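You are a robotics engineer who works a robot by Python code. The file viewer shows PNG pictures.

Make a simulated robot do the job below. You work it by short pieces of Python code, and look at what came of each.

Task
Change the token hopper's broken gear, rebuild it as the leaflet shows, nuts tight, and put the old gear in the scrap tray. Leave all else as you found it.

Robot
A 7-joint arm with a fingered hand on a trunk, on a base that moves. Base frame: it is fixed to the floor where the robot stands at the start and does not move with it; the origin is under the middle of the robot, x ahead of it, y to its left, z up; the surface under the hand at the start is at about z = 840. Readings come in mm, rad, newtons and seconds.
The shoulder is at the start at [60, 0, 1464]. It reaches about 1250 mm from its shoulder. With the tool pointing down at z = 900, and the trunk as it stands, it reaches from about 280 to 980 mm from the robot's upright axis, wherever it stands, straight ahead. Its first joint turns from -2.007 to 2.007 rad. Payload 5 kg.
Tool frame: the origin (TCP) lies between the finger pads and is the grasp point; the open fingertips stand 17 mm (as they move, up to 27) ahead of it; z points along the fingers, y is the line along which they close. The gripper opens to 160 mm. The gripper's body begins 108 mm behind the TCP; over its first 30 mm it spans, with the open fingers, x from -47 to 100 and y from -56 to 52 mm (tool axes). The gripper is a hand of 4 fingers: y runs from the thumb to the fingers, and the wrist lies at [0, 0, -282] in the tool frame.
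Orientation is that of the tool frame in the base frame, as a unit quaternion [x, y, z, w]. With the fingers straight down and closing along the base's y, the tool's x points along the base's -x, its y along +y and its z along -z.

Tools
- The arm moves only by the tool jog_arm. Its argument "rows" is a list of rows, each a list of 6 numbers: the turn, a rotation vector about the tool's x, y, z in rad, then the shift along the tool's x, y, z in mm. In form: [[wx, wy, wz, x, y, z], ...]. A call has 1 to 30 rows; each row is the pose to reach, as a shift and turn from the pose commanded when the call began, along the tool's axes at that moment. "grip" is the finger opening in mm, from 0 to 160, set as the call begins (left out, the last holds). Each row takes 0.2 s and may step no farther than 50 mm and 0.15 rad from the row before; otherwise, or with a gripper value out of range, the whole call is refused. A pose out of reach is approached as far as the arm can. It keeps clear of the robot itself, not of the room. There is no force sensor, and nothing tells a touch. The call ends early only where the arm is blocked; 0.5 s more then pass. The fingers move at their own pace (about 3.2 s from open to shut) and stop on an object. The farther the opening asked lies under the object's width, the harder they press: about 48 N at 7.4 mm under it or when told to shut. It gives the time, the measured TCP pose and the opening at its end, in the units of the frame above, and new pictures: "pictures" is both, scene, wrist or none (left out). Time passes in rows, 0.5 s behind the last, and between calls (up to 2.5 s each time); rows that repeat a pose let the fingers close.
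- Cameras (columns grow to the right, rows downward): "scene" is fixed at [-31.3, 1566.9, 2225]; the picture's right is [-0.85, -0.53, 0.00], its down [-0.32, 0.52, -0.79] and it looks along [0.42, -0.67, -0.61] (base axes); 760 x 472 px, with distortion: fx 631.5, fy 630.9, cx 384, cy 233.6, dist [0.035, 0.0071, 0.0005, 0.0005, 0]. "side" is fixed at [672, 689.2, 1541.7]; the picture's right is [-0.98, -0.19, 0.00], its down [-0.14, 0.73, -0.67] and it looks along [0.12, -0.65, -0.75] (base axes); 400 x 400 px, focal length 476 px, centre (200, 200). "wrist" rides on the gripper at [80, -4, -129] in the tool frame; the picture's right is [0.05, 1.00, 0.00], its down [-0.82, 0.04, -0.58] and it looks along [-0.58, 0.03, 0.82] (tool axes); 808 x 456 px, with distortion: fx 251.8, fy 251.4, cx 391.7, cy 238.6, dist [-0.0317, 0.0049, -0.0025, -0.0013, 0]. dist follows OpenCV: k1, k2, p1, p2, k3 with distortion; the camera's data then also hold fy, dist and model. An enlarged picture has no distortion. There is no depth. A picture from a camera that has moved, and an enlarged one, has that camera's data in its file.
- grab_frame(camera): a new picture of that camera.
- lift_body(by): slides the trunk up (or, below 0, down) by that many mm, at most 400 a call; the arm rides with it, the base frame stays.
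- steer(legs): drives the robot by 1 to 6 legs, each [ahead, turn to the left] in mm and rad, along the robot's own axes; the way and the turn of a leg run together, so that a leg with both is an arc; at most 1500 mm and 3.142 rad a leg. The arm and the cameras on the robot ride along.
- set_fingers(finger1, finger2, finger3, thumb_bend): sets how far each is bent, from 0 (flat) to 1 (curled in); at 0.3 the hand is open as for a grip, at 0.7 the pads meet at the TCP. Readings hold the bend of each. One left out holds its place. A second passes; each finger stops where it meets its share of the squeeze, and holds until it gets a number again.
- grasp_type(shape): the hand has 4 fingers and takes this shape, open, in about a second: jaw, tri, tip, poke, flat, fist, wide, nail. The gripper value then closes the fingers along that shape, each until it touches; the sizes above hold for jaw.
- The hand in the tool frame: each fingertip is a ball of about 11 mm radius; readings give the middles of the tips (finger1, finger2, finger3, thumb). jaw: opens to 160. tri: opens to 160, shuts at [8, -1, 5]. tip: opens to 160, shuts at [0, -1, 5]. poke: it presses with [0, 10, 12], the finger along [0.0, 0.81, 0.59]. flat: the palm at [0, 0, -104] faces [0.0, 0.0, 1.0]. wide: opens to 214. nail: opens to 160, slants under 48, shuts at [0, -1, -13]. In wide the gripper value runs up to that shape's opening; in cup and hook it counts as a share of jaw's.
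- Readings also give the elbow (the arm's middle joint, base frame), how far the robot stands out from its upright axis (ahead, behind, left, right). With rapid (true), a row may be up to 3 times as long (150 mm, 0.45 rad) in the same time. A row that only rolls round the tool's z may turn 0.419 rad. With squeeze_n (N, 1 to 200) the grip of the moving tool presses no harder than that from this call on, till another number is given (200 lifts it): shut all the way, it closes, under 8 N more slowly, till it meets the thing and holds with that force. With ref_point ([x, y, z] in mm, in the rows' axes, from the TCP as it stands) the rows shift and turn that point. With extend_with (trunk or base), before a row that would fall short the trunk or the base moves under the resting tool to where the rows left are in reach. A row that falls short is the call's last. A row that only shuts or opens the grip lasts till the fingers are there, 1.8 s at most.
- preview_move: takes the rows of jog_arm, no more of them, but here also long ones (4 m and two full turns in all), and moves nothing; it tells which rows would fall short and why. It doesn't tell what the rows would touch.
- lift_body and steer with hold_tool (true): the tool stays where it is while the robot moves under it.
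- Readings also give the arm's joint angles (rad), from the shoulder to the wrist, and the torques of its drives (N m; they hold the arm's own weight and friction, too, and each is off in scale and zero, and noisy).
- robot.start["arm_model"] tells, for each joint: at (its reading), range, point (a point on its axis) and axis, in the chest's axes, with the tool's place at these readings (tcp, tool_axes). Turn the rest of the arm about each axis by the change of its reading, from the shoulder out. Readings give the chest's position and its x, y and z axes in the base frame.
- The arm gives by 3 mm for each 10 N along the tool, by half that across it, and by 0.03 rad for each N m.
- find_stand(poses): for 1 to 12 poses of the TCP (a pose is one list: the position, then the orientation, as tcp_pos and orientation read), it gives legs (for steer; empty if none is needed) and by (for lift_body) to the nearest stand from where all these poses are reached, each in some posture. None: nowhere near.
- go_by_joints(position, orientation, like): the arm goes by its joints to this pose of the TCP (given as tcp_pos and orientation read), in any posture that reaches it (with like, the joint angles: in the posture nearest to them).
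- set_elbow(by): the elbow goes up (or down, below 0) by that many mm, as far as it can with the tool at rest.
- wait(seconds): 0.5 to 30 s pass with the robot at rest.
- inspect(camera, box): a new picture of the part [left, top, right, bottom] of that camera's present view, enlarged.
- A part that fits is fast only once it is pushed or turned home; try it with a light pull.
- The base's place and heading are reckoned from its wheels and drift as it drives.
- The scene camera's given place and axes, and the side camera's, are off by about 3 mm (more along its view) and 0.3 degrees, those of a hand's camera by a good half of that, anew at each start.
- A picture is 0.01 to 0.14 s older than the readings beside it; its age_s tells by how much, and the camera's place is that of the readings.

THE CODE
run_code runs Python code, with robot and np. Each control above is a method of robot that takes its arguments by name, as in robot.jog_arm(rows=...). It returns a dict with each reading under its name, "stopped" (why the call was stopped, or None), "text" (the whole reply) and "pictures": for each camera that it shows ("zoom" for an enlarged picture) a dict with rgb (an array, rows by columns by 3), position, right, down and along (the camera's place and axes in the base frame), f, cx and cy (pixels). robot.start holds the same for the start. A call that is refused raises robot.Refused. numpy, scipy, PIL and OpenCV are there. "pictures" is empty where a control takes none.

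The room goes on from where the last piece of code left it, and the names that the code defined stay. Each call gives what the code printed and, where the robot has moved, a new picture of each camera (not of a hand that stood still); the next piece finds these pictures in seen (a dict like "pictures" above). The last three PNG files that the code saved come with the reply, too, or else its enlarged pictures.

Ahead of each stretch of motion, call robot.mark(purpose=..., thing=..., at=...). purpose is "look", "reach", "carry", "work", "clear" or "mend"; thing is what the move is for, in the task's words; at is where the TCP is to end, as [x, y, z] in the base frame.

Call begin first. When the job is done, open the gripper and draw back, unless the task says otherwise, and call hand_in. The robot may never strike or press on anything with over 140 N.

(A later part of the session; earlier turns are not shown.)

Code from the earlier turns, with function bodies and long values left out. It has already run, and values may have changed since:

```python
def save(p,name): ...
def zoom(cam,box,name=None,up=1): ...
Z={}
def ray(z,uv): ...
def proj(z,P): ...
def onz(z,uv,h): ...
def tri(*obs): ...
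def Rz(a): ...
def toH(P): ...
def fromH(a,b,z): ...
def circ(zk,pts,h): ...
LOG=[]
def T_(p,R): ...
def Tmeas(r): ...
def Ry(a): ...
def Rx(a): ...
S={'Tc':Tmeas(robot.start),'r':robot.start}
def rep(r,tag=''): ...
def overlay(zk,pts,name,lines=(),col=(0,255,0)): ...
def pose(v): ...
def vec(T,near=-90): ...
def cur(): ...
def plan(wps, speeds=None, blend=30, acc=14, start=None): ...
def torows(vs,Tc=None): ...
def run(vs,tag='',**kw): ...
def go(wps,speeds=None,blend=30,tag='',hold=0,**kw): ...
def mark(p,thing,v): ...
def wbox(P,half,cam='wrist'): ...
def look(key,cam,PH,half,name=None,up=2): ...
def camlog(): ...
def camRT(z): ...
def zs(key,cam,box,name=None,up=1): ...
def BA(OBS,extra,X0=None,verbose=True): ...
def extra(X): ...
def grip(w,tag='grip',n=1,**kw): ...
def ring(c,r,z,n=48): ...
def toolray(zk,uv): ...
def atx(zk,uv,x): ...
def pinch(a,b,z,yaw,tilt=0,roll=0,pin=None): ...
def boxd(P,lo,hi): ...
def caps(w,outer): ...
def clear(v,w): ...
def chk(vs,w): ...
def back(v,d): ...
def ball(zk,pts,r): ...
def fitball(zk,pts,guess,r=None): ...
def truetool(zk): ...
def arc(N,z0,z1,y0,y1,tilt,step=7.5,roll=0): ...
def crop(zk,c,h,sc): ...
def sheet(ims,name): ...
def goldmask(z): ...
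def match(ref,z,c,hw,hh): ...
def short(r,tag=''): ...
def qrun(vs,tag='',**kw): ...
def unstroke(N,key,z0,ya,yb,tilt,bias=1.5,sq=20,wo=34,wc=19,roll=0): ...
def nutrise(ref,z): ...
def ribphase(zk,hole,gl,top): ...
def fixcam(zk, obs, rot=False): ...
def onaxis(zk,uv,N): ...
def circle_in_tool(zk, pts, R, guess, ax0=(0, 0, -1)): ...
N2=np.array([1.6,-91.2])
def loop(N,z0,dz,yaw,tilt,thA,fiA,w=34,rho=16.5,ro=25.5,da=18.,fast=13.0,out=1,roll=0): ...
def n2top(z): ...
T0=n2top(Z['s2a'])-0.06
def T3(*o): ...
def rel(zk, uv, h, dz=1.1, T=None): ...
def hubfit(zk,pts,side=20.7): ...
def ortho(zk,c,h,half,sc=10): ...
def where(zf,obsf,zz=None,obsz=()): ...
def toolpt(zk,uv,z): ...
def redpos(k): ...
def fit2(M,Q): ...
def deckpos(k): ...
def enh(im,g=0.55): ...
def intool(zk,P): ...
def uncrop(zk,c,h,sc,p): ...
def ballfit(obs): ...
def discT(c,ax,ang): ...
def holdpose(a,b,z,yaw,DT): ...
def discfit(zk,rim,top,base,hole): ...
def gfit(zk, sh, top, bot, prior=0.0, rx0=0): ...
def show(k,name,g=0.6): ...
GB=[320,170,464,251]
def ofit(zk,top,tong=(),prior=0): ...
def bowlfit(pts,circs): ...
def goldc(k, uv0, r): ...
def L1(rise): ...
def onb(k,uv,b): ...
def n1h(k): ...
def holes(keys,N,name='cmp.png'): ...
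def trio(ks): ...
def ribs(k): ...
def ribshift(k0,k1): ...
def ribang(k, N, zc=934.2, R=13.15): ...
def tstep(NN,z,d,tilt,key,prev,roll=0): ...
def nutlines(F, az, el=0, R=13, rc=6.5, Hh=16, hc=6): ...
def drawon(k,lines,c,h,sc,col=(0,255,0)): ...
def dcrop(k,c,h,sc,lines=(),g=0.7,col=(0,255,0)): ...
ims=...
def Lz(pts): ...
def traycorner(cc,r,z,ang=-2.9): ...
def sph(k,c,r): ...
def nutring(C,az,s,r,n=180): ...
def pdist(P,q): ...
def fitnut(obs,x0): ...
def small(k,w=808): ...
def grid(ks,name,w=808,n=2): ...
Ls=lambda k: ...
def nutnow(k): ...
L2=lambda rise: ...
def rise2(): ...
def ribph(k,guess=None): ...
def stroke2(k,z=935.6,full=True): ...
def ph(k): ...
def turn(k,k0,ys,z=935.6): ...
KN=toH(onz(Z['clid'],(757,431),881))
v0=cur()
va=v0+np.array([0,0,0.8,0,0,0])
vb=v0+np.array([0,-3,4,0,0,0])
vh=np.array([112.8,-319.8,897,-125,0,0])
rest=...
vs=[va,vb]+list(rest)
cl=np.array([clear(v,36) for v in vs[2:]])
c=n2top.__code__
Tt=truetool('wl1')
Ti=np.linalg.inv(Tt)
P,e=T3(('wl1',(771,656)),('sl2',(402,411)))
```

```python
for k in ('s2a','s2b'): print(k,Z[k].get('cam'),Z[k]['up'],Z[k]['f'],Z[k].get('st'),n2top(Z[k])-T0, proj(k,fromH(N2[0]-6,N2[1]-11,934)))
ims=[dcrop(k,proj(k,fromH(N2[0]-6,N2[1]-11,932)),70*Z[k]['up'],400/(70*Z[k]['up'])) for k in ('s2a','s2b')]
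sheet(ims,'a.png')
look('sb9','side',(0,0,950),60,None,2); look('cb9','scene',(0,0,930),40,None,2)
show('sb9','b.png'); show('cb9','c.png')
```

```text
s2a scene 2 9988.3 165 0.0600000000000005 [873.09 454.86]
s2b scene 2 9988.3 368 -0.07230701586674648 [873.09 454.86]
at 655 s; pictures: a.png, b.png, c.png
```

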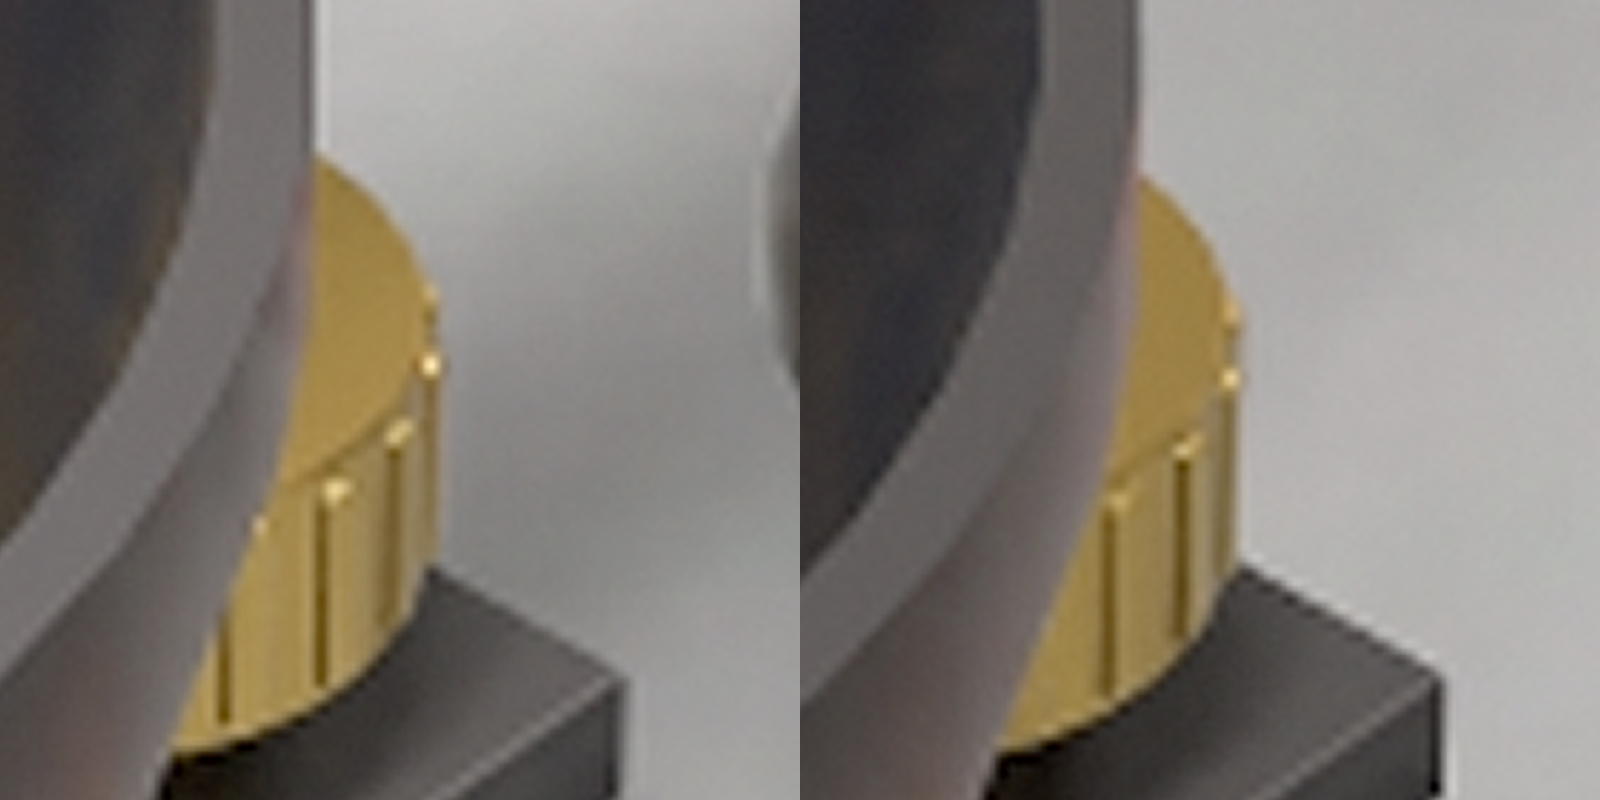

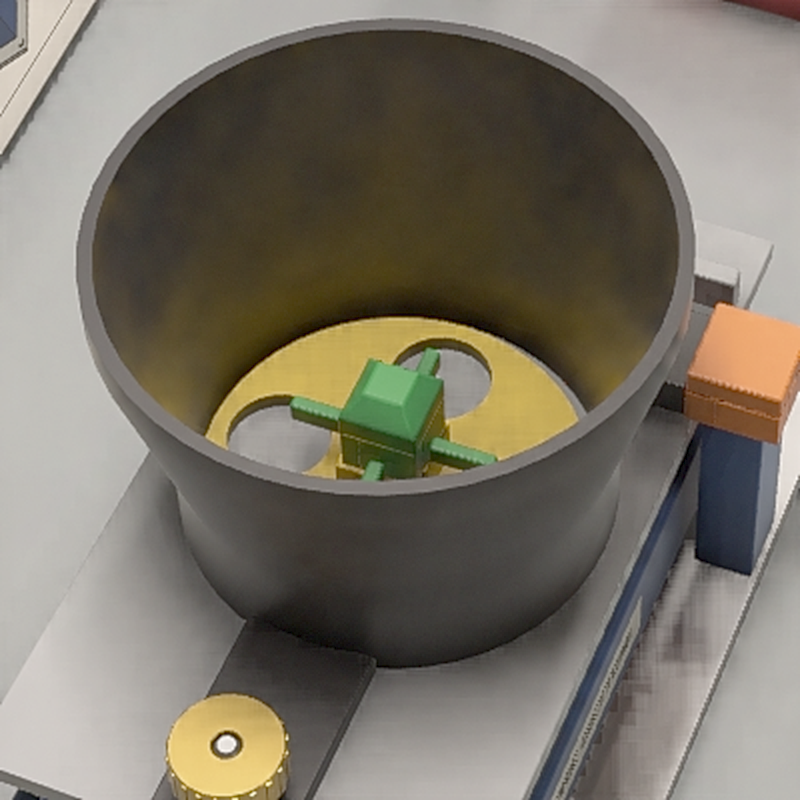

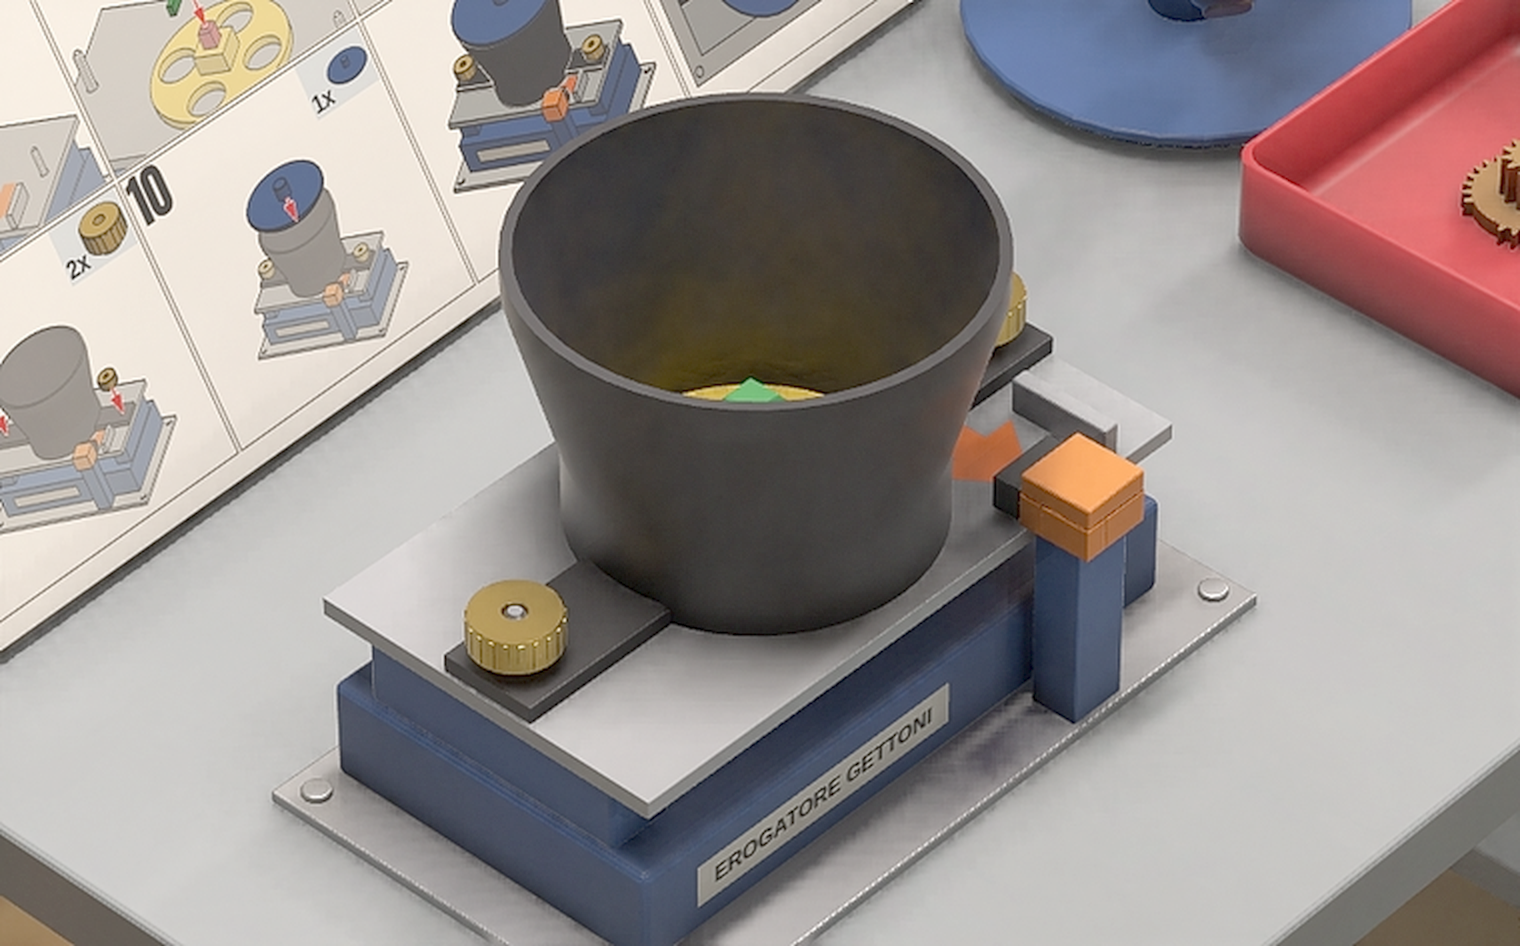

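```python
for i in list(range(59,68)):
    e=LOG[i]; print(i,e['tag'],np.round(vec(e['Tc'],0),1).tolist(),e['r']['gripper_width'],e['r']['text'].split('joint torques:')[1].split('\n')[0], e['r']['time_s'])
for i in list(range(10,15))+list(range(211,228)):
    e=LOG[i]; print(i,e['tag'],np.round(vec(e['Tc'],0),1)[3],e['r']['gripper_width'],e['r']['text'].split('joint torques:')[1].split('\n')[0].split(',')[-1])
print([(k,Z[k]['st'],Z[k]['f']) for k in ('w7','w8a','w8b','w8c','w9','s2a')])
grid(['w8a','w8b','w8c','w9'],'a.png')
```

```text
59 release [104.4, -497.7, 868.0, -90.0, -7.0, -3.0] 42.2  [1.39, -38.24, -6.56, -2.07, 0.43, 0.2, 0.85] 190.8
60 pre nut2 [2.0, -107.5, 965.2, -89.0, 30.0, 0.0] 34.4  [1.95, -37.59, 8.16, -0.54, 0.3, 0.69, 0.67] 194.2
61 at nut2 [1.6, -93.3, 940.2, -89.0, 30.0, 0.0] 33.0  [0.34, -36.04, 8.48, -0.68, 0.34, 0.63, 0.69] 195.1
62 pinch [1.6, -93.3, 940.2, -89.0, 30.0, 0.0] 24.9  [2.52, -37.66, 7.65, -0.5, 0.27, 0.33, 0.69] 196.4
63 stroke n2 [2.5, -93.1, 940.4, -66.0, 30.0, 0.0] 24.8  [1.16, -41.15, 3.26, -3.73, 0.59, 0.77, 0.65] 197.9
64 to loop [2.9, -116.9, 943.6, -90.0, 30.0, 2.5] 34.5  [0.65, -39.12, 7.06, -1.18, 0.46, 0.97, 0.77] 201.0
65 loop [2.9, -116.9, 943.9, -90.0, 30.0, 2.5] 32.6  [0.67, -39.03, 6.81, -1.46, 0.45, 0.82, 0.74] 206.1
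66 loop [2.9, -116.9, 945.5, -90.0, 30.0, 2.0] 32.7  [1.02, -39.25, 6.82, -1.14, 0.39, 0.79, 0.72] 211.1
67 loop [2.9, -116.9, 945.8, -90.0, 30.0, 2.0] 33.0  [0.67, -39.01, 6.83, -1.3, 0.41, 0.89, 0.7] 216.1
10 at nut1 -110.0 33.6  0.83]
11 pinch -110.0 21.7  0.83]
12 stroke1 -44.0 21.6  0.65]
13 back -112.0 36.3  0.79]
14 turn -43.0 24.3  0.81]
211 n1-to-pinch -64.0 33.7  0.84]
212 n1-pinch -64.0 22.7  0.76]
213 n1-tight -74.0 22.7  0.76]
214 n1-tight -84.0 22.7  0.72]
215 n1-tight -97.0 22.7  0.79]
216 n1-tight -110.0 22.7  0.82]
217 n1-back -62.0 33.8  0.84]
218 n1-pinch -62.0 22.7  0.84]
219 n1-tight -74.0 22.6  0.89]
220 n1-tight -86.0 22.5  0.8]
221 n1-tight -93.0 22.5  0.9]
222 n1-tight -101.0 22.0  0.92]
223 tight -109.0 22.0  0.72]
224 n1-back -60.0 32.9  0.85]
225 n1-pinch -60.0 22.5  0.78]
226 tight -72.0 22.2  0.78]
227 n1-release -72.0 37.5  0.82]
[('w7', 161, 754.1), ('w8a', 162, 1267.1), ('w8b', 163, 1265.9), ('w8c', 164, 1265.9), ('w9', 177, 488.5), ('s2a', 165, 9988.3)]
at 655 s; pictures: a.png
```

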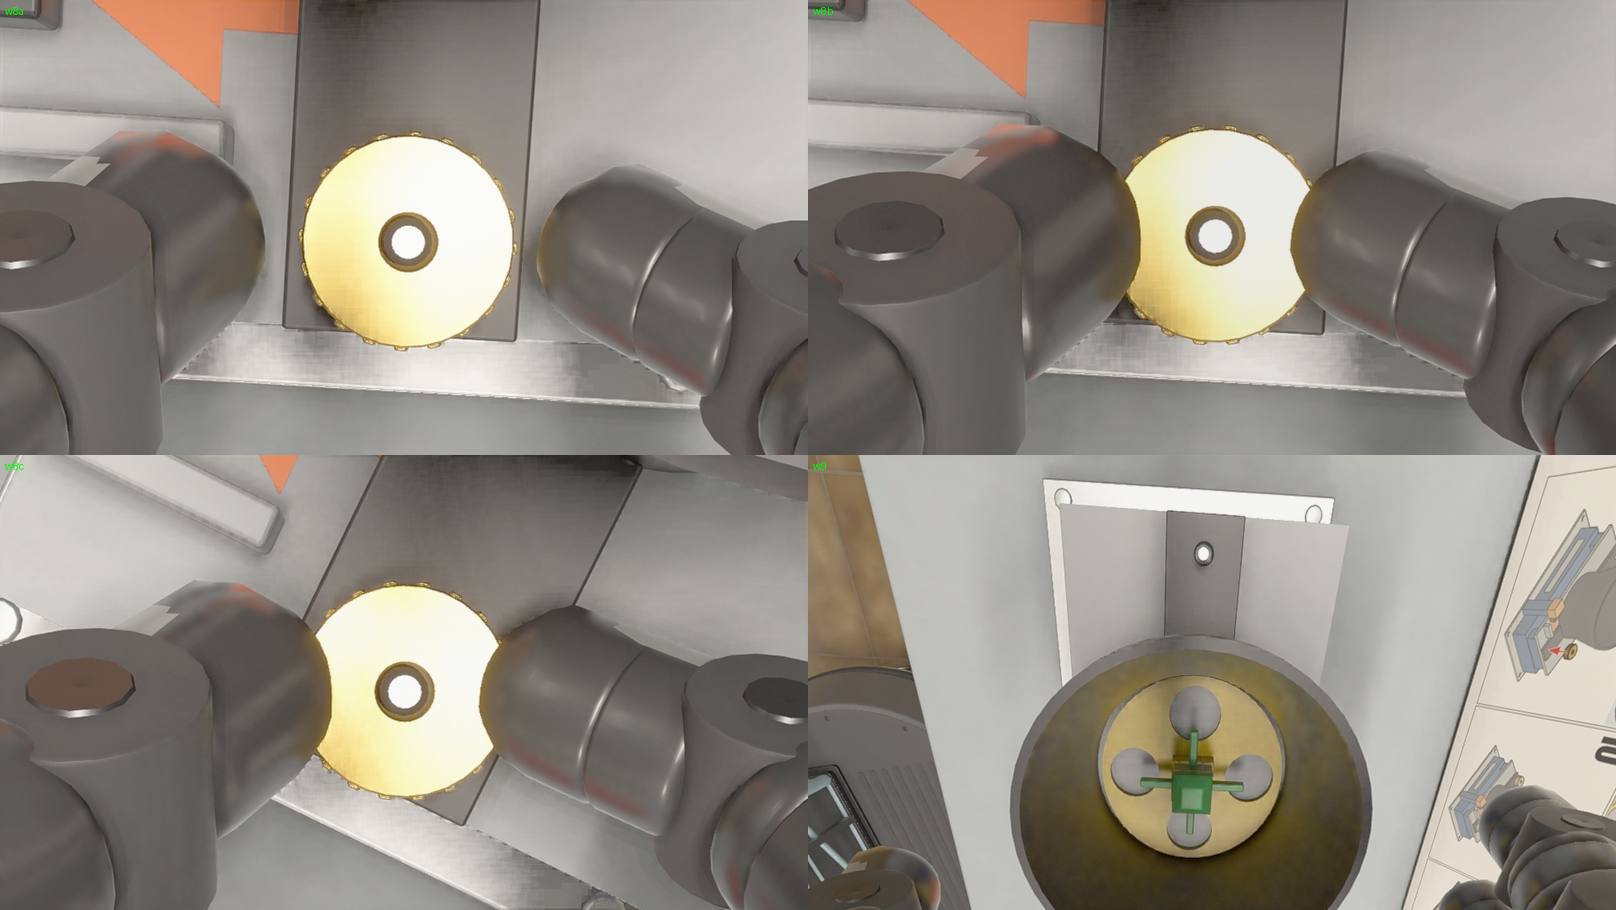

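```python
v0=cur(); vg=np.array([112.8,-317.4,878.4,-125,0,0])
vs=[np.array([112.8,-318.2,892,-125,0,0]),np.array([112.8,-317.5,884,-125,0,0]),vg]
mark('reach','lid',vg)
run(vs,'at knob')
run([vg]*4,'grip lid',grip=0,squeeze_n=25)
zs('wl2','wrist',GB,None,2)
if 19<S['r']['gripper_width']<25:
    mark('carry','lid',vg+np.array([0,0,20,0,0,0]))
    run([vg+np.array([0,0,dz,0,0,0]) for dz in (4,11,20)],'lid up')
    zs('wl3','wrist',GB,None,2); zs('wl3b','wrist',[250,60,530,280],None,2)
    look('sl3','side',(114,-319,885),45,None,2); look('cl3','scene',(114,-319,885),25,None,2)
    sheet([dcrop('sl3',(400,400),400,1),dcrop('cl3',(760,472),400,1)],'b.png')
    grid(['wl2','wl3'],'a.png'); show('wl3b','c.png')
else: show('wl2','a.png')
```

```text
[at knob] t=656.1 H=[ 112.82 -316.72  880.2 ] dpH=[0.02 0.68 1.8 ] drH(mrad)=[ 1.19  5.53 -3.84] w=36.4 stop=None
    tips [[29.4, 125.0, -15.1], [-0.4, 28.5, 6.2], [-30.2, 124.0, -15.4], [-0.3, -31.9, 3.7]] 
    q [-0.295, 1.309, -0.517, 1.738, 1.33, 0.517, -0.347] tau [1.76, -42.04, -12.47, -3.46, 0.55, -0.18, 0.73] chest z 1464.8
[grip lid] t=658.4 H=[ 112.64 -316.85  879.9 ] dpH=[-0.16  0.55  1.5 ] drH(mrad)=[ 1.19  5.53 -5.69] w=20.1 stop=None
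    tips [[30.0, 101.2, 2.2], [-0.2, 19.0, 4.7], [-30.3, 96.8, 3.6], [0.1, -21.4, 3.5]] 
    q [-0.295, 1.309, -0.515, 1.738, 1.33, 0.515, -0.347] tau [1.5, -43.18, -12.73, -3.55, 0.45, -0.13, 0.78] chest z 1464.8
[lid up] t=659.4 H=[ 113.53 -318.32  900.3 ] dpH=[ 0.73 -0.92  1.9 ] drH(mrad)=[ 0.59  2.77 -5.69] w=20.1 stop=None
    tips [[29.2, 93.8, 4.0], [-0.2, 19.0, 4.7], [-29.2, 94.6, 4.7], [0.1, -21.4, 3.5]] 
    q [-0.302, 1.274, -0.529, 1.763, 1.309, 0.525, -0.337] tau [1.07, -42.25, -12.76, -3.79, 0.46, -0.07, 0.78] chest z 1464.8
at 659 s; pictures: scene, wrist, side, b.png, a.png, c.png
```

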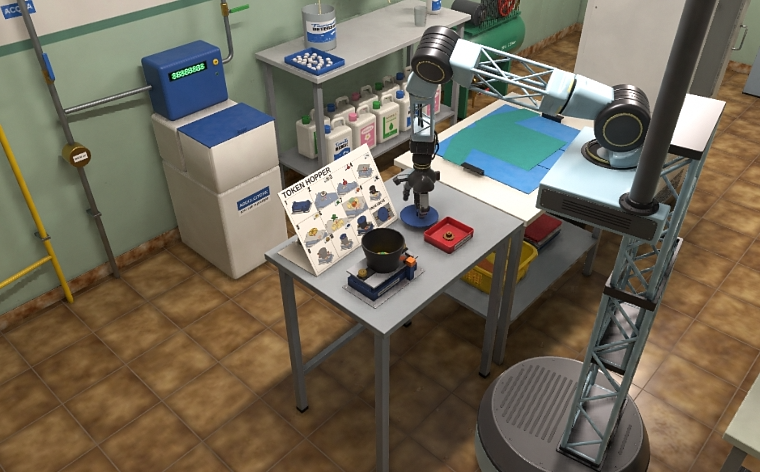

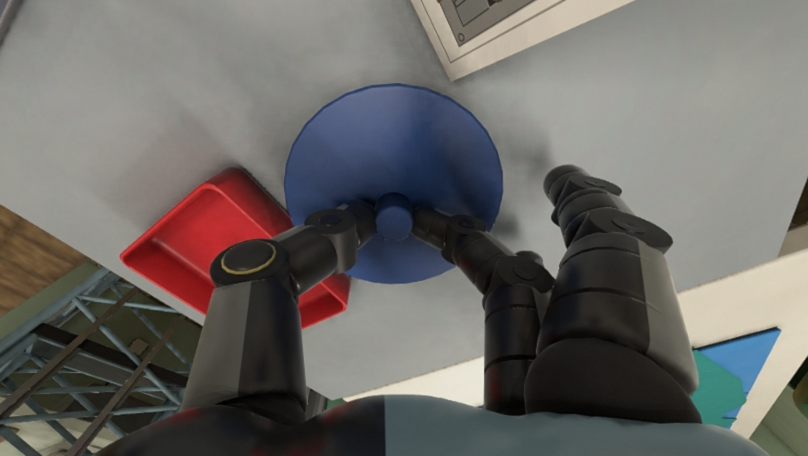

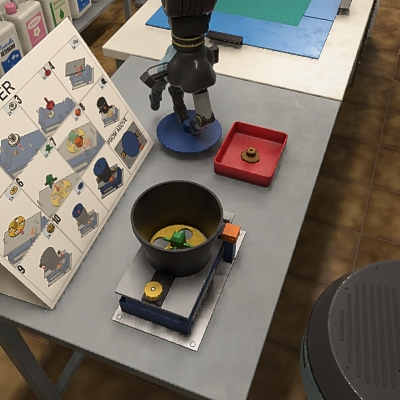

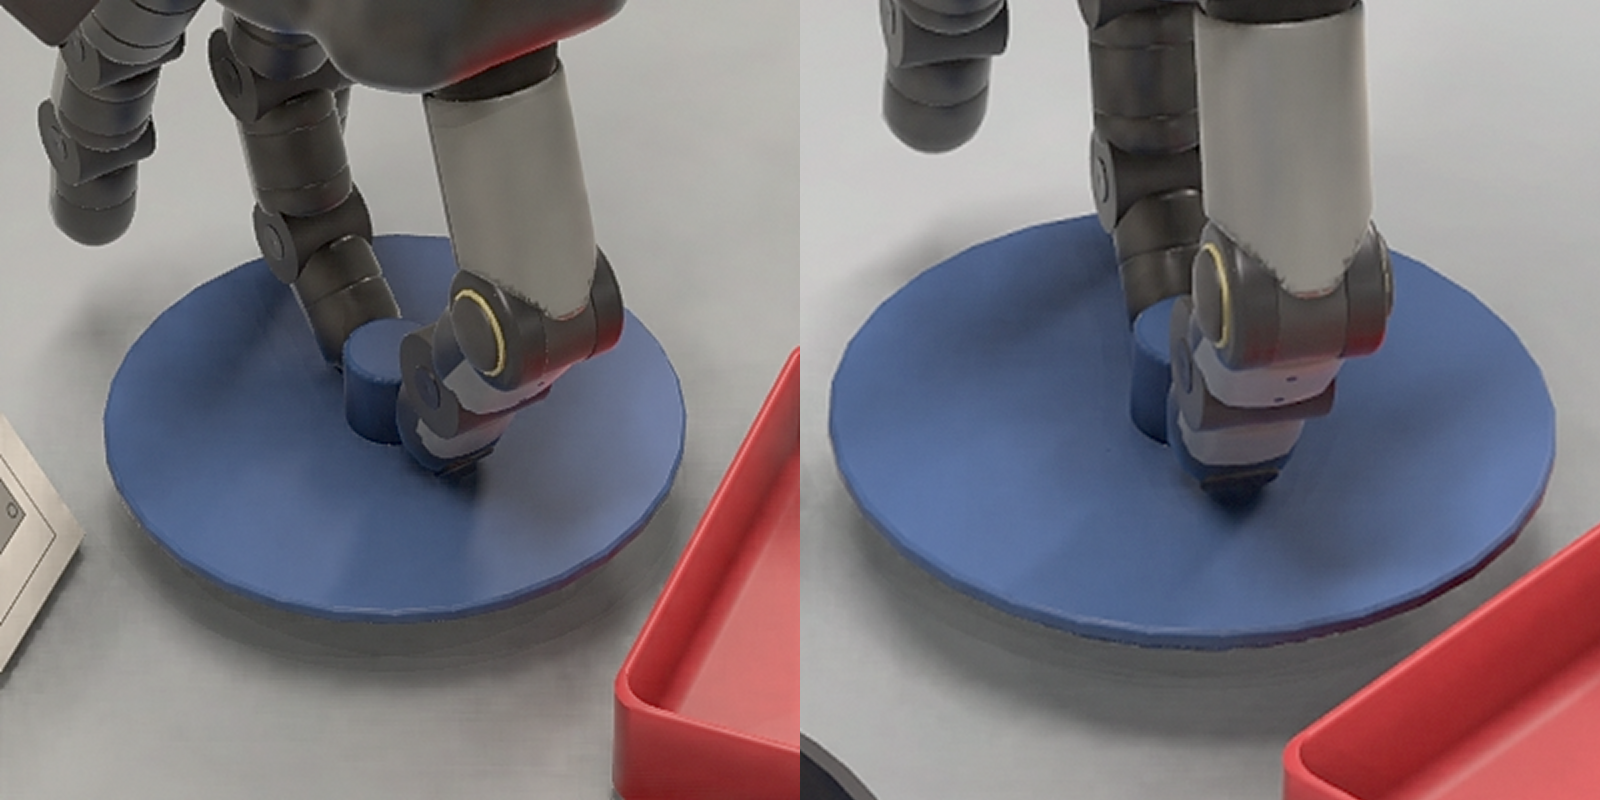

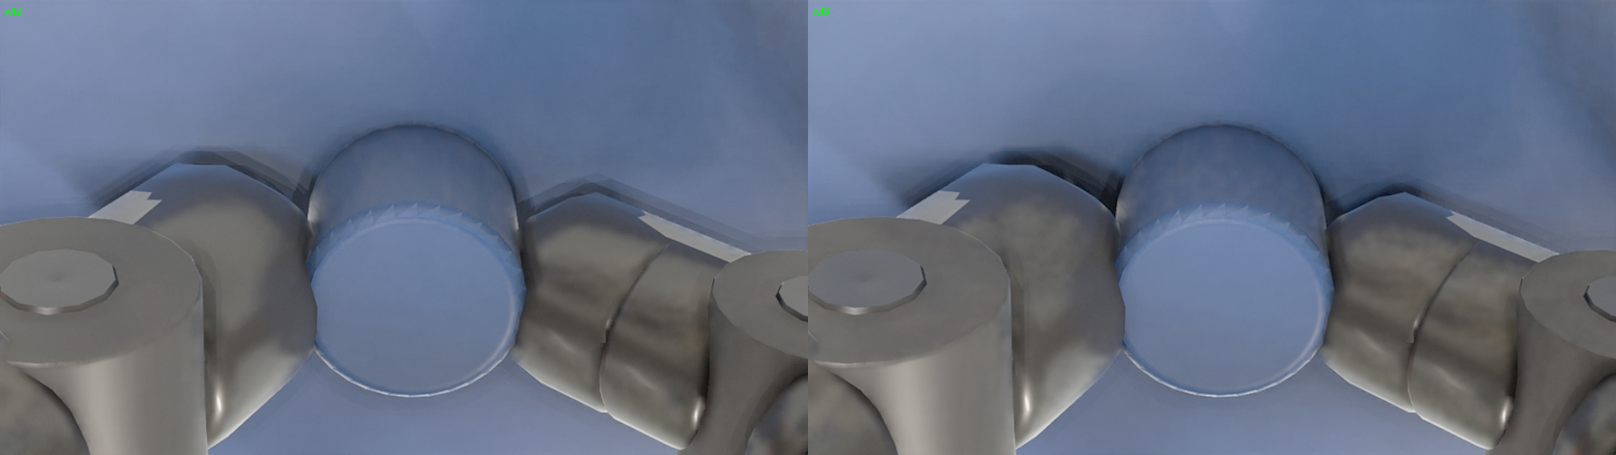

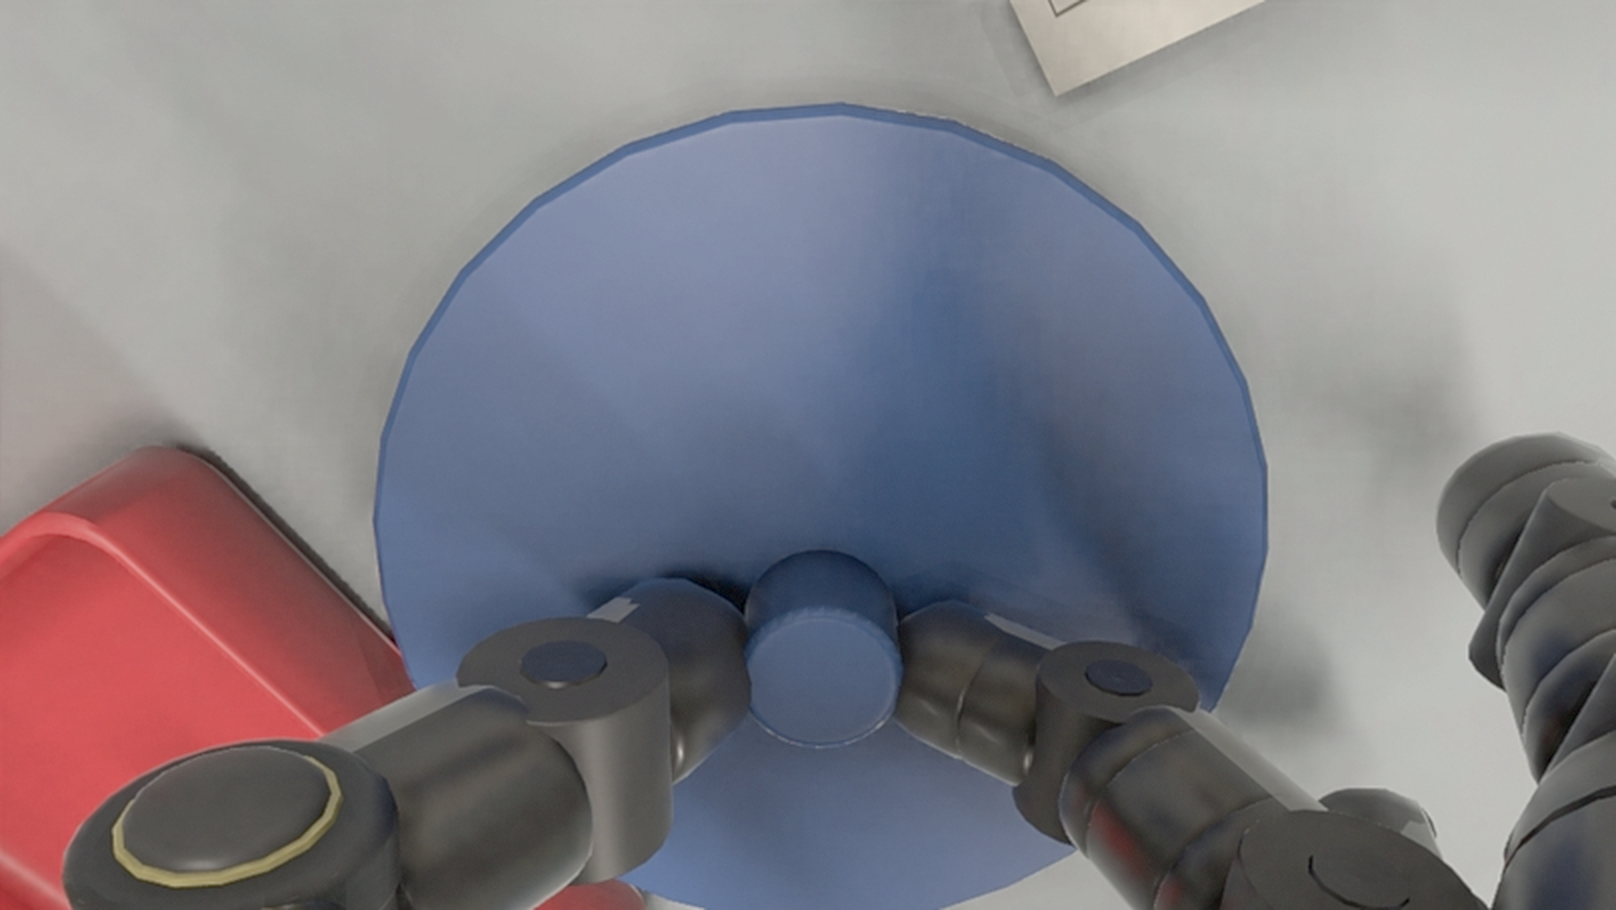

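```python
Tt=truetool('wl2'); Ti=np.linalg.inv(Tt)
KT=(Ti@np.r_[onz(Z['wl2'],(828,616),880.5),1])[:3]; KAX=Ti[:3,:3]@np.array([0,0,-1.]); print(KT,KAX)
def fitcirc(k,pts,h):
    P=np.array([toH(onz(Z[k],uv,h))[:2] for uv in pts]); A=np.c_[2*P,np.ones(len(P))]; s=np.linalg.lstsq(A,(P**2).sum(1),rcond=None)[0]
    r=np.sqrt(s[2]+s[0]**2+s[1]**2); return np.round(s[:2],2),round(r,2),np.round(np.abs(np.linalg.norm(P-s[:2],axis=1)-r).max(),2)
print(fitcirc('sb9',[(92,260),(385,30),(680,250),(385,479),(150,120),(600,100)][:4],1008))
print(fitcirc('cb9',[(512,245),(757,102),(1001,250),(757,398)],1008))
BC=np.array([1.2,0.2])
vh=pinch(BC[0]-0.4,BC[1],1041.5,-90,0,0,pin=KT)
vs=plan([np.array([100,-305,975,-120,0,0]),np.array([55,-190,1058,-106,0,0]),np.array([6,-25,1060,-92,0,0]),vh],[34,42,42,14],30,acc=10)
chk(vs,22); print(np.round(vs,1))
def lidclear(v):
    a,b,z=v[:3]; zb=z-29
    leaf=(167+0.61*(zb-851)-(a+70))*0.853
    bowl=max(np.hypot(a-1.5,b)-138,zb-1008)
    tray=max(np.hypot(max(a-32,0),max(b+240,0))-70,zb-886)
    return leaf,bowl,tray
print(np.round([lidclear(v) for v in vs]))
```

```text
[0.3  1.05 0.06] [0. 0. 1.]
(array([0.87, 0.36]), np.float64(64.28), np.float64(0.28))
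(array([0.61, 0.49]), np.float64(63.85), np.float64(0.7))
15 rows; clearance bowl,deck,orange,rib,leaflet,table,boxes [ 17.6 102.6  99.6 119.   42.   38.4  50.4] [14 14 14  9  4  0  0]
[[ 111.5 -316.1  906.4 -124.5    0.     0. ]
 [ 108.7 -313.4  923.2 -123.4    0.     0. ]
 [ 104.4 -309.2  948.6 -121.7    0.     0. ]
 [  96.6 -295.5  978.9 -119.     0.     0. ]
 [  85.  -266.8 1002.6 -115.3    0.     0. ]
 [  73.  -236.1 1024.8 -111.6    0.     0. ]
 [  61.  -205.1 1046.5 -107.9    0.     0. ]
 [  48.9 -169.3 1057.9 -104.3    0.     0. ]
 [  37.6 -131.3 1058.7 -101.     0.     0. ]
 [  26.3  -93.2 1059.2  -97.8    0.     0. ]
 [  15.9  -58.4 1059.6  -94.8    0.     0. ]
 [   8.3  -32.3 1058.2  -92.6    0.     0. ]
 [   3.6  -15.4 1052.6  -91.2    0.     0. ]
 [   1.    -5.1 1045.3  -90.4    0.     0. ]
 [  -0.2   -0.1 1041.6  -90.     0.     0. ]]
[[  1. 197.   9.]
 [ 13. 193.   8.]
 [ 29. 188.  34.]
 [ 52. 172.  64.]
 [ 74. 142.  88.]
 [ 96. 109. 110.]
 [117.  76. 132.]
 [134.  38. 143.]
 [144.  22. 144.]
 [154.  22. 144.]
 [163.  23. 145.]
 [168.  21. 143.]
 [169.  16. 155.]
 [168.   8. 165.]
 [167.   5. 170.]]
at 659 s; pictures: none, as the robot has not moved
```

```python
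mark('carry','lid',vh)
run(vs,'lid over bowl')
zs('wl4','wrist',GB,None,2)
look('sl4','side',(1,0,1015),65,None,2); look('cl4','scene',(1,0,1010),30,None,2)
Tt=truetool('wl4'); kt=toH((Tt@np.r_[KT,1])[:3]); lc=toH((Tt@np.r_[KT+18.5*KAX,1])[:3]); print(kt,lc)
show('sl4','a.png'); show('cl4','b.png'); grid(['wl3','wl4'],'c.png')
```

```text
[lid over bowl] t=662.7 H=[   2.63    0.   1042.6 ] dpH=[2.87 0.1  1.04] drH(mrad)=[ 3.34 -5.37 -2.49] w=20.1 stop=None
    tips [[29.2, 93.8, 4.0], [-0.2, 19.0, 4.7], [-29.2, 94.6, 4.7], [0.1, -21.4, 3.5]] 
    q [-0.883, 1.011, -0.572, 1.895, 1.033, 0.56, -0.215] tau [1.64, -40.35, -12.02, -6.08, 0.56, -0.18, 0.73] chest z 1466.8
[   3.3    -0.41 1042.55] [   3.43   -0.39 1024.05]
at 663 s; pictures: scene, wrist, side, a.png, b.png, c.png
```

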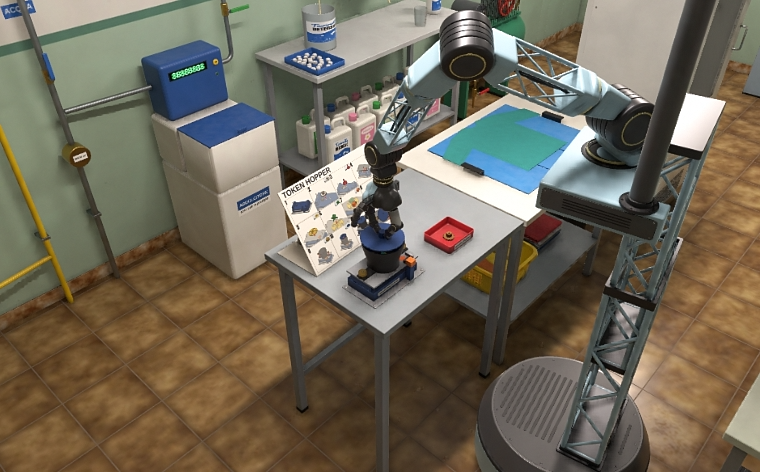

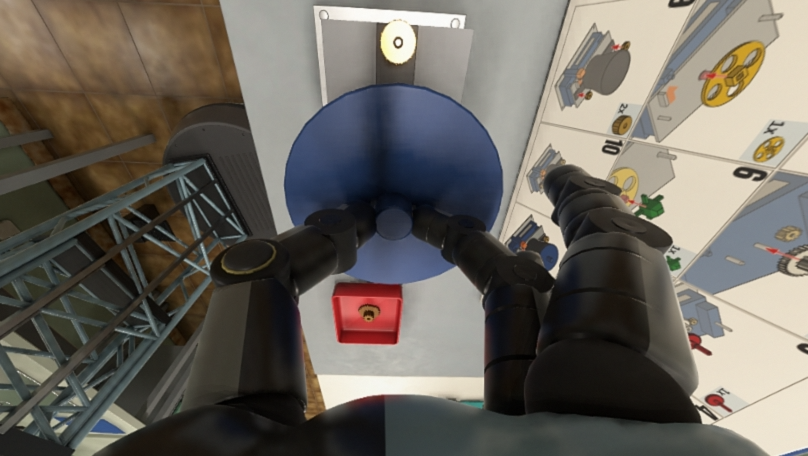

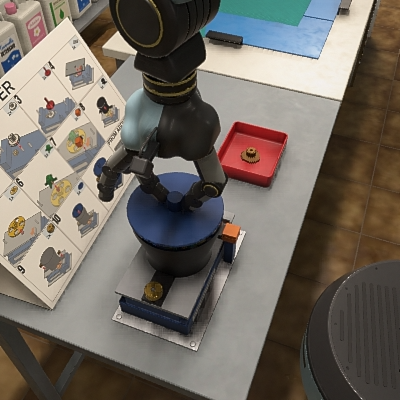

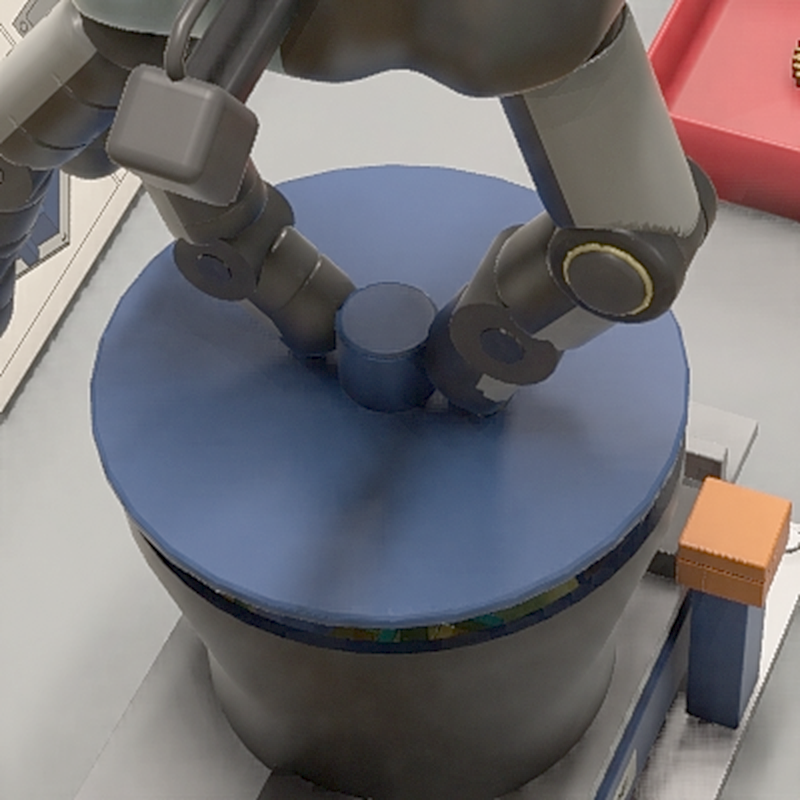

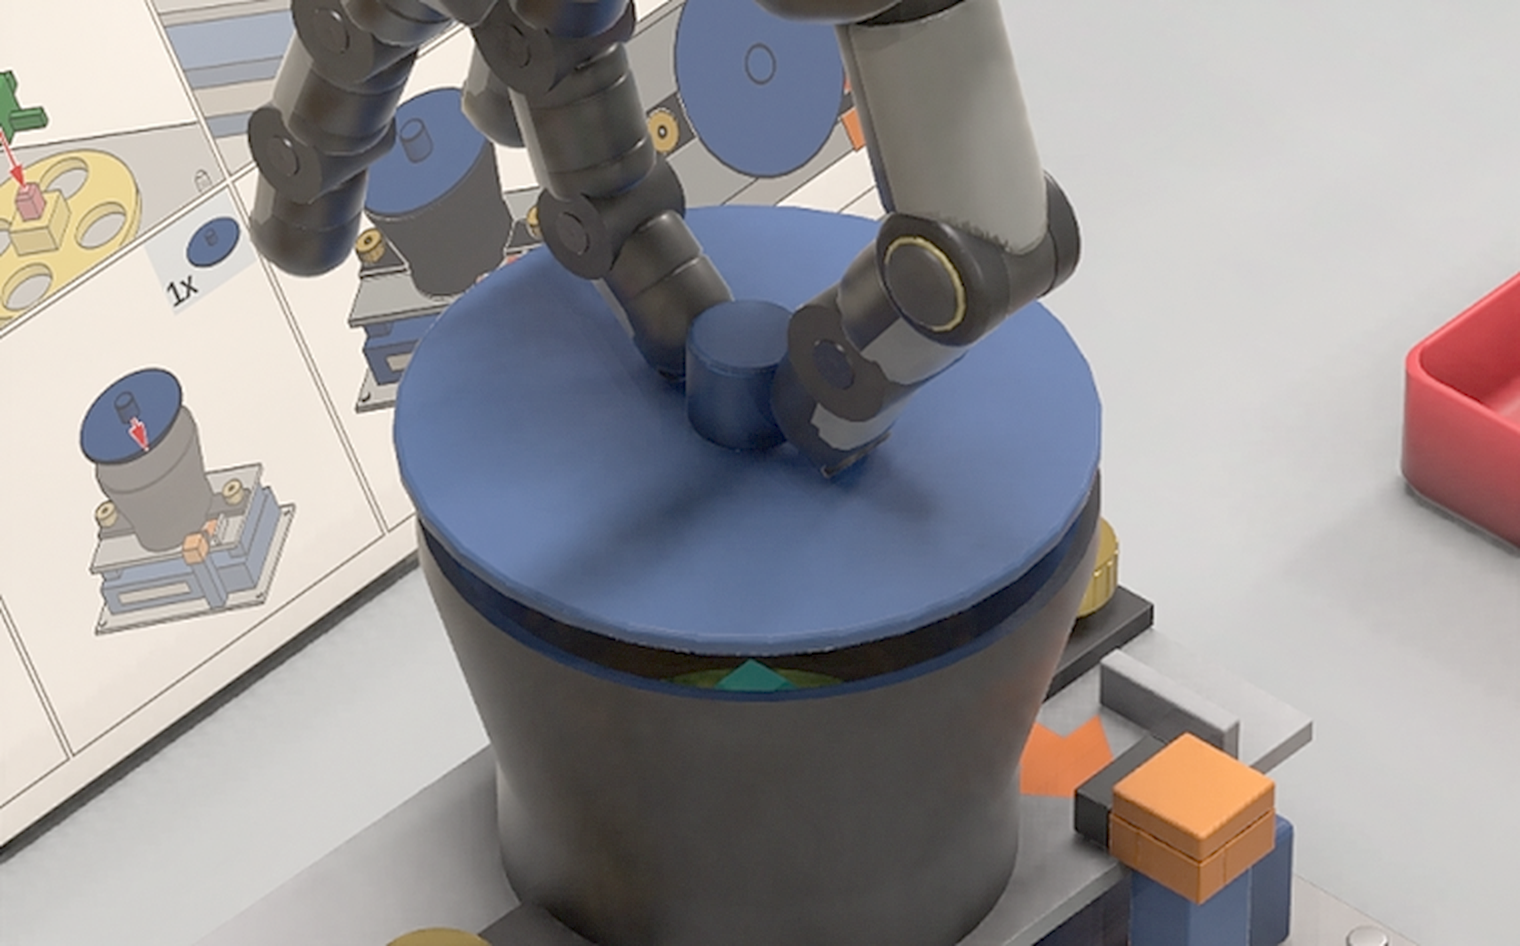

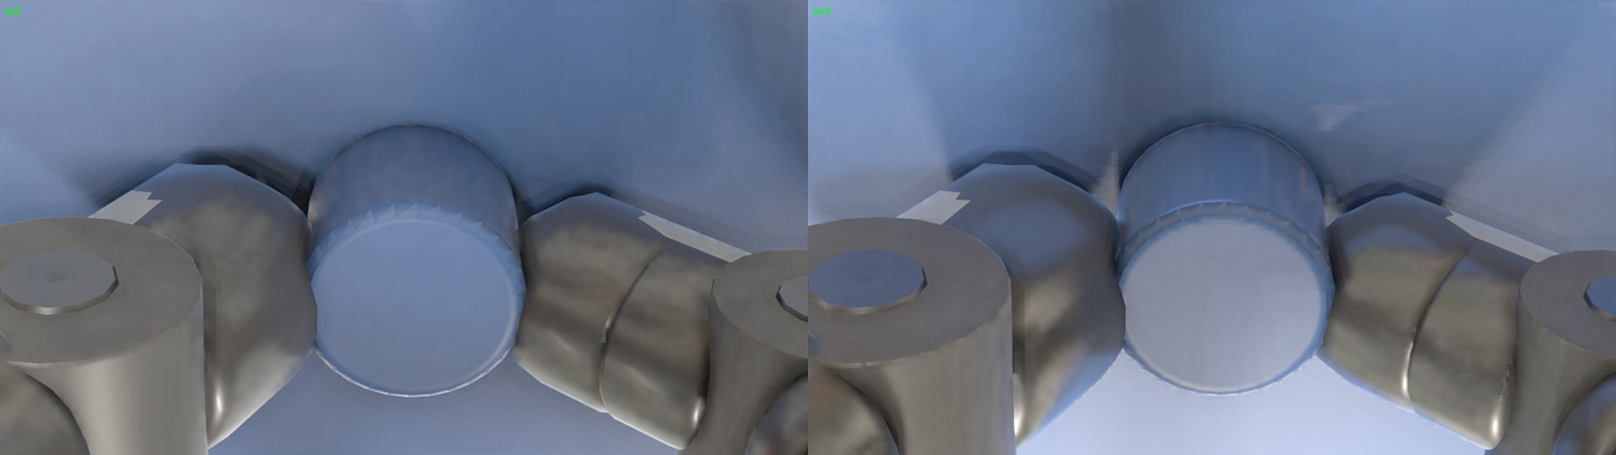

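```python
print('knob',T3(('sl4',(388,317)),('cl4',(746,333))))
for h in (1023,1024,1025):
    print(h,fitcirc('sl4',[(91,390),(395,165),(689,385),(130,283),(675,320)],h),fitcirc('cl4',[(394,425),(750,206),(1102,425),(470,293),(1050,313)],h))
Ls=[np.array([fromH(0.75+67.6*np.cos(t),0.4+67.6*np.sin(t),1008) for t in np.linspace(0,2*np.pi,90)])]
sheet([dcrop('sl4',(400,400),400,1,Ls),dcrop('cl4',(750,472),400,1,Ls)],'a.png')
```

```text
knob (array([   1.9,    2.3, 1046. ]), np.float64(0.4))
1023 (array([3.14, 0.57]), np.float64(70.03), np.float64(0.35)) (array([3.36, 0.64]), np.float64(69.66), np.float64(0.43))
1024 (array([2.76, 1.34]), np.float64(69.89), np.float64(0.35)) (array([2.49, 1.59]), np.float64(69.6), np.float64(0.43))
1025 (array([2.38, 2.11]), np.float64(69.76), np.float64(0.35)) (array([1.61, 2.53]), np.float64(69.54), np.float64(0.43))
at 663 s; pictures: a.png
```

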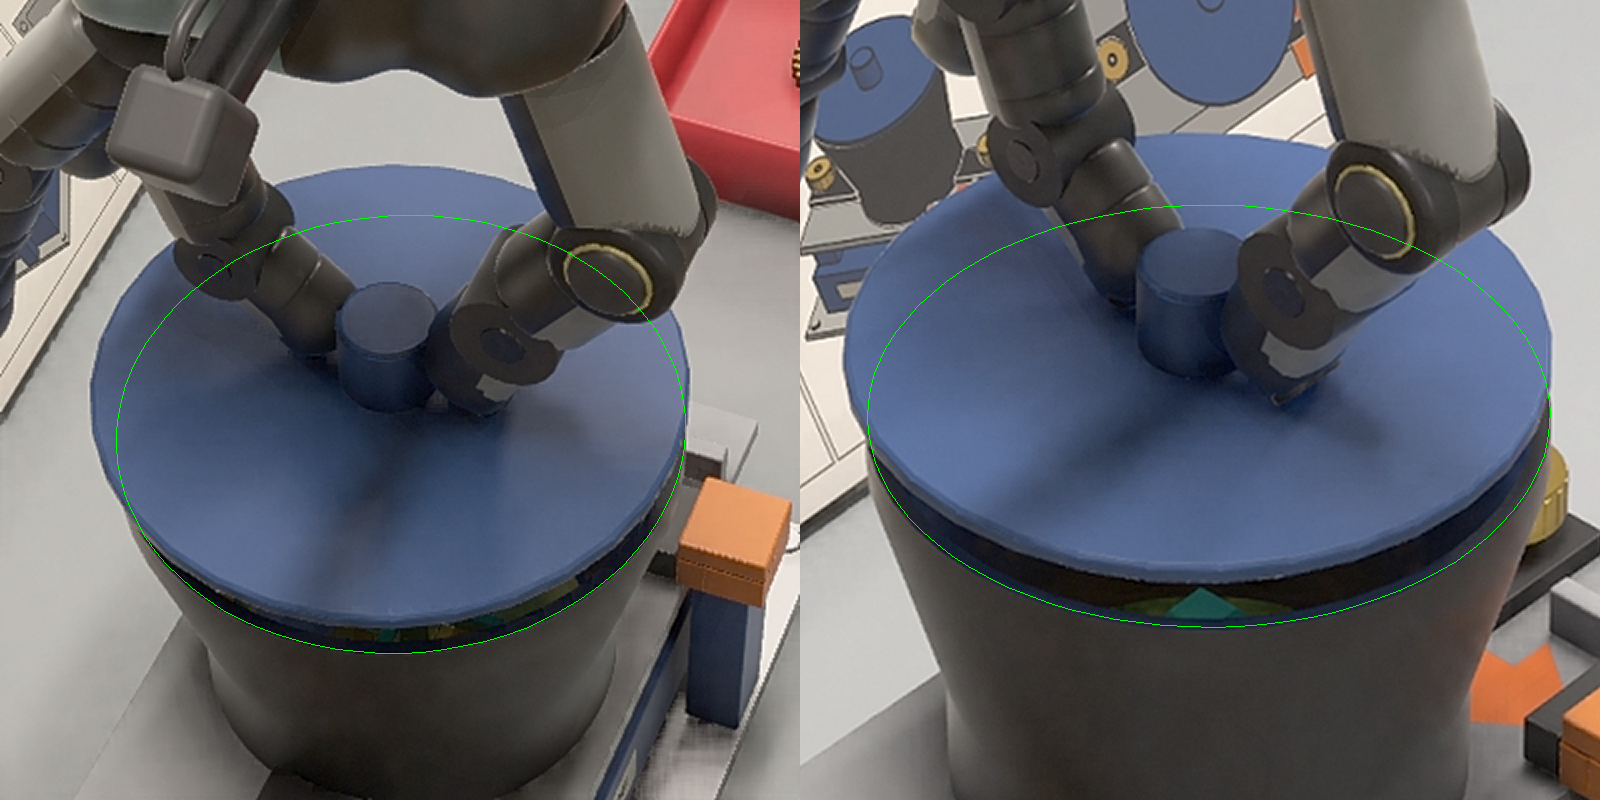

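```python
v0=cur()
vs=[v0+np.array([da,-0.1,-dz,0,0,0]) for da,dz in ((-1.6,1.5),(-2.1,3.5),(-2.1,6.5),(-2.1,9.5),(-2.1,12),(-2.1,13.5))]
mark('carry','lid',vs[-1])
run(vs,'lid seat')
zs('wl5','wrist',GB,None,2)
look('sl5','side',(1,0,1015),65,None,2); look('cl5','scene',(1,0,1010),30,None,2)
Tt=truetool('wl5'); print(toH((Tt@np.r_[KT,1])[:3]))
Ls=[np.array([fromH(0.75+69.8*np.cos(t),0.4+69.8*np.sin(t),1012) for t in np.linspace(0,2*np.pi,90)])]
sheet([dcrop('sl5',(400,400),400,1,Ls),dcrop('cl5',(750,472),400,1,Ls)],'a.png'); grid(['wl4','wl5'],'b.png')
```

```text
[lid seat] t=664.2 H=[  -1.85   -0.54 1030.4 ] dpH=[ 0.5  -0.34  2.34] drH(mrad)=[ 3.34 -5.37 -5.31] w=20.1 stop=None
    tips [[29.2, 93.8, 4.0], [-0.1, 20.4, 5.9], [-29.2, 94.6, 4.7], [0.2, -19.6, 2.3]] 
    q [-0.871, 1.025, -0.55, 1.895, 1.051, 0.539, -0.229] tau [-0.17, -40.39, -10.59, -5.52, 0.59, 0.38, 0.75] chest z 1466.8
[  -0.81   -1.35 1029.21]
at 664 s; pictures: scene, wrist, side, a.png, b.png
```

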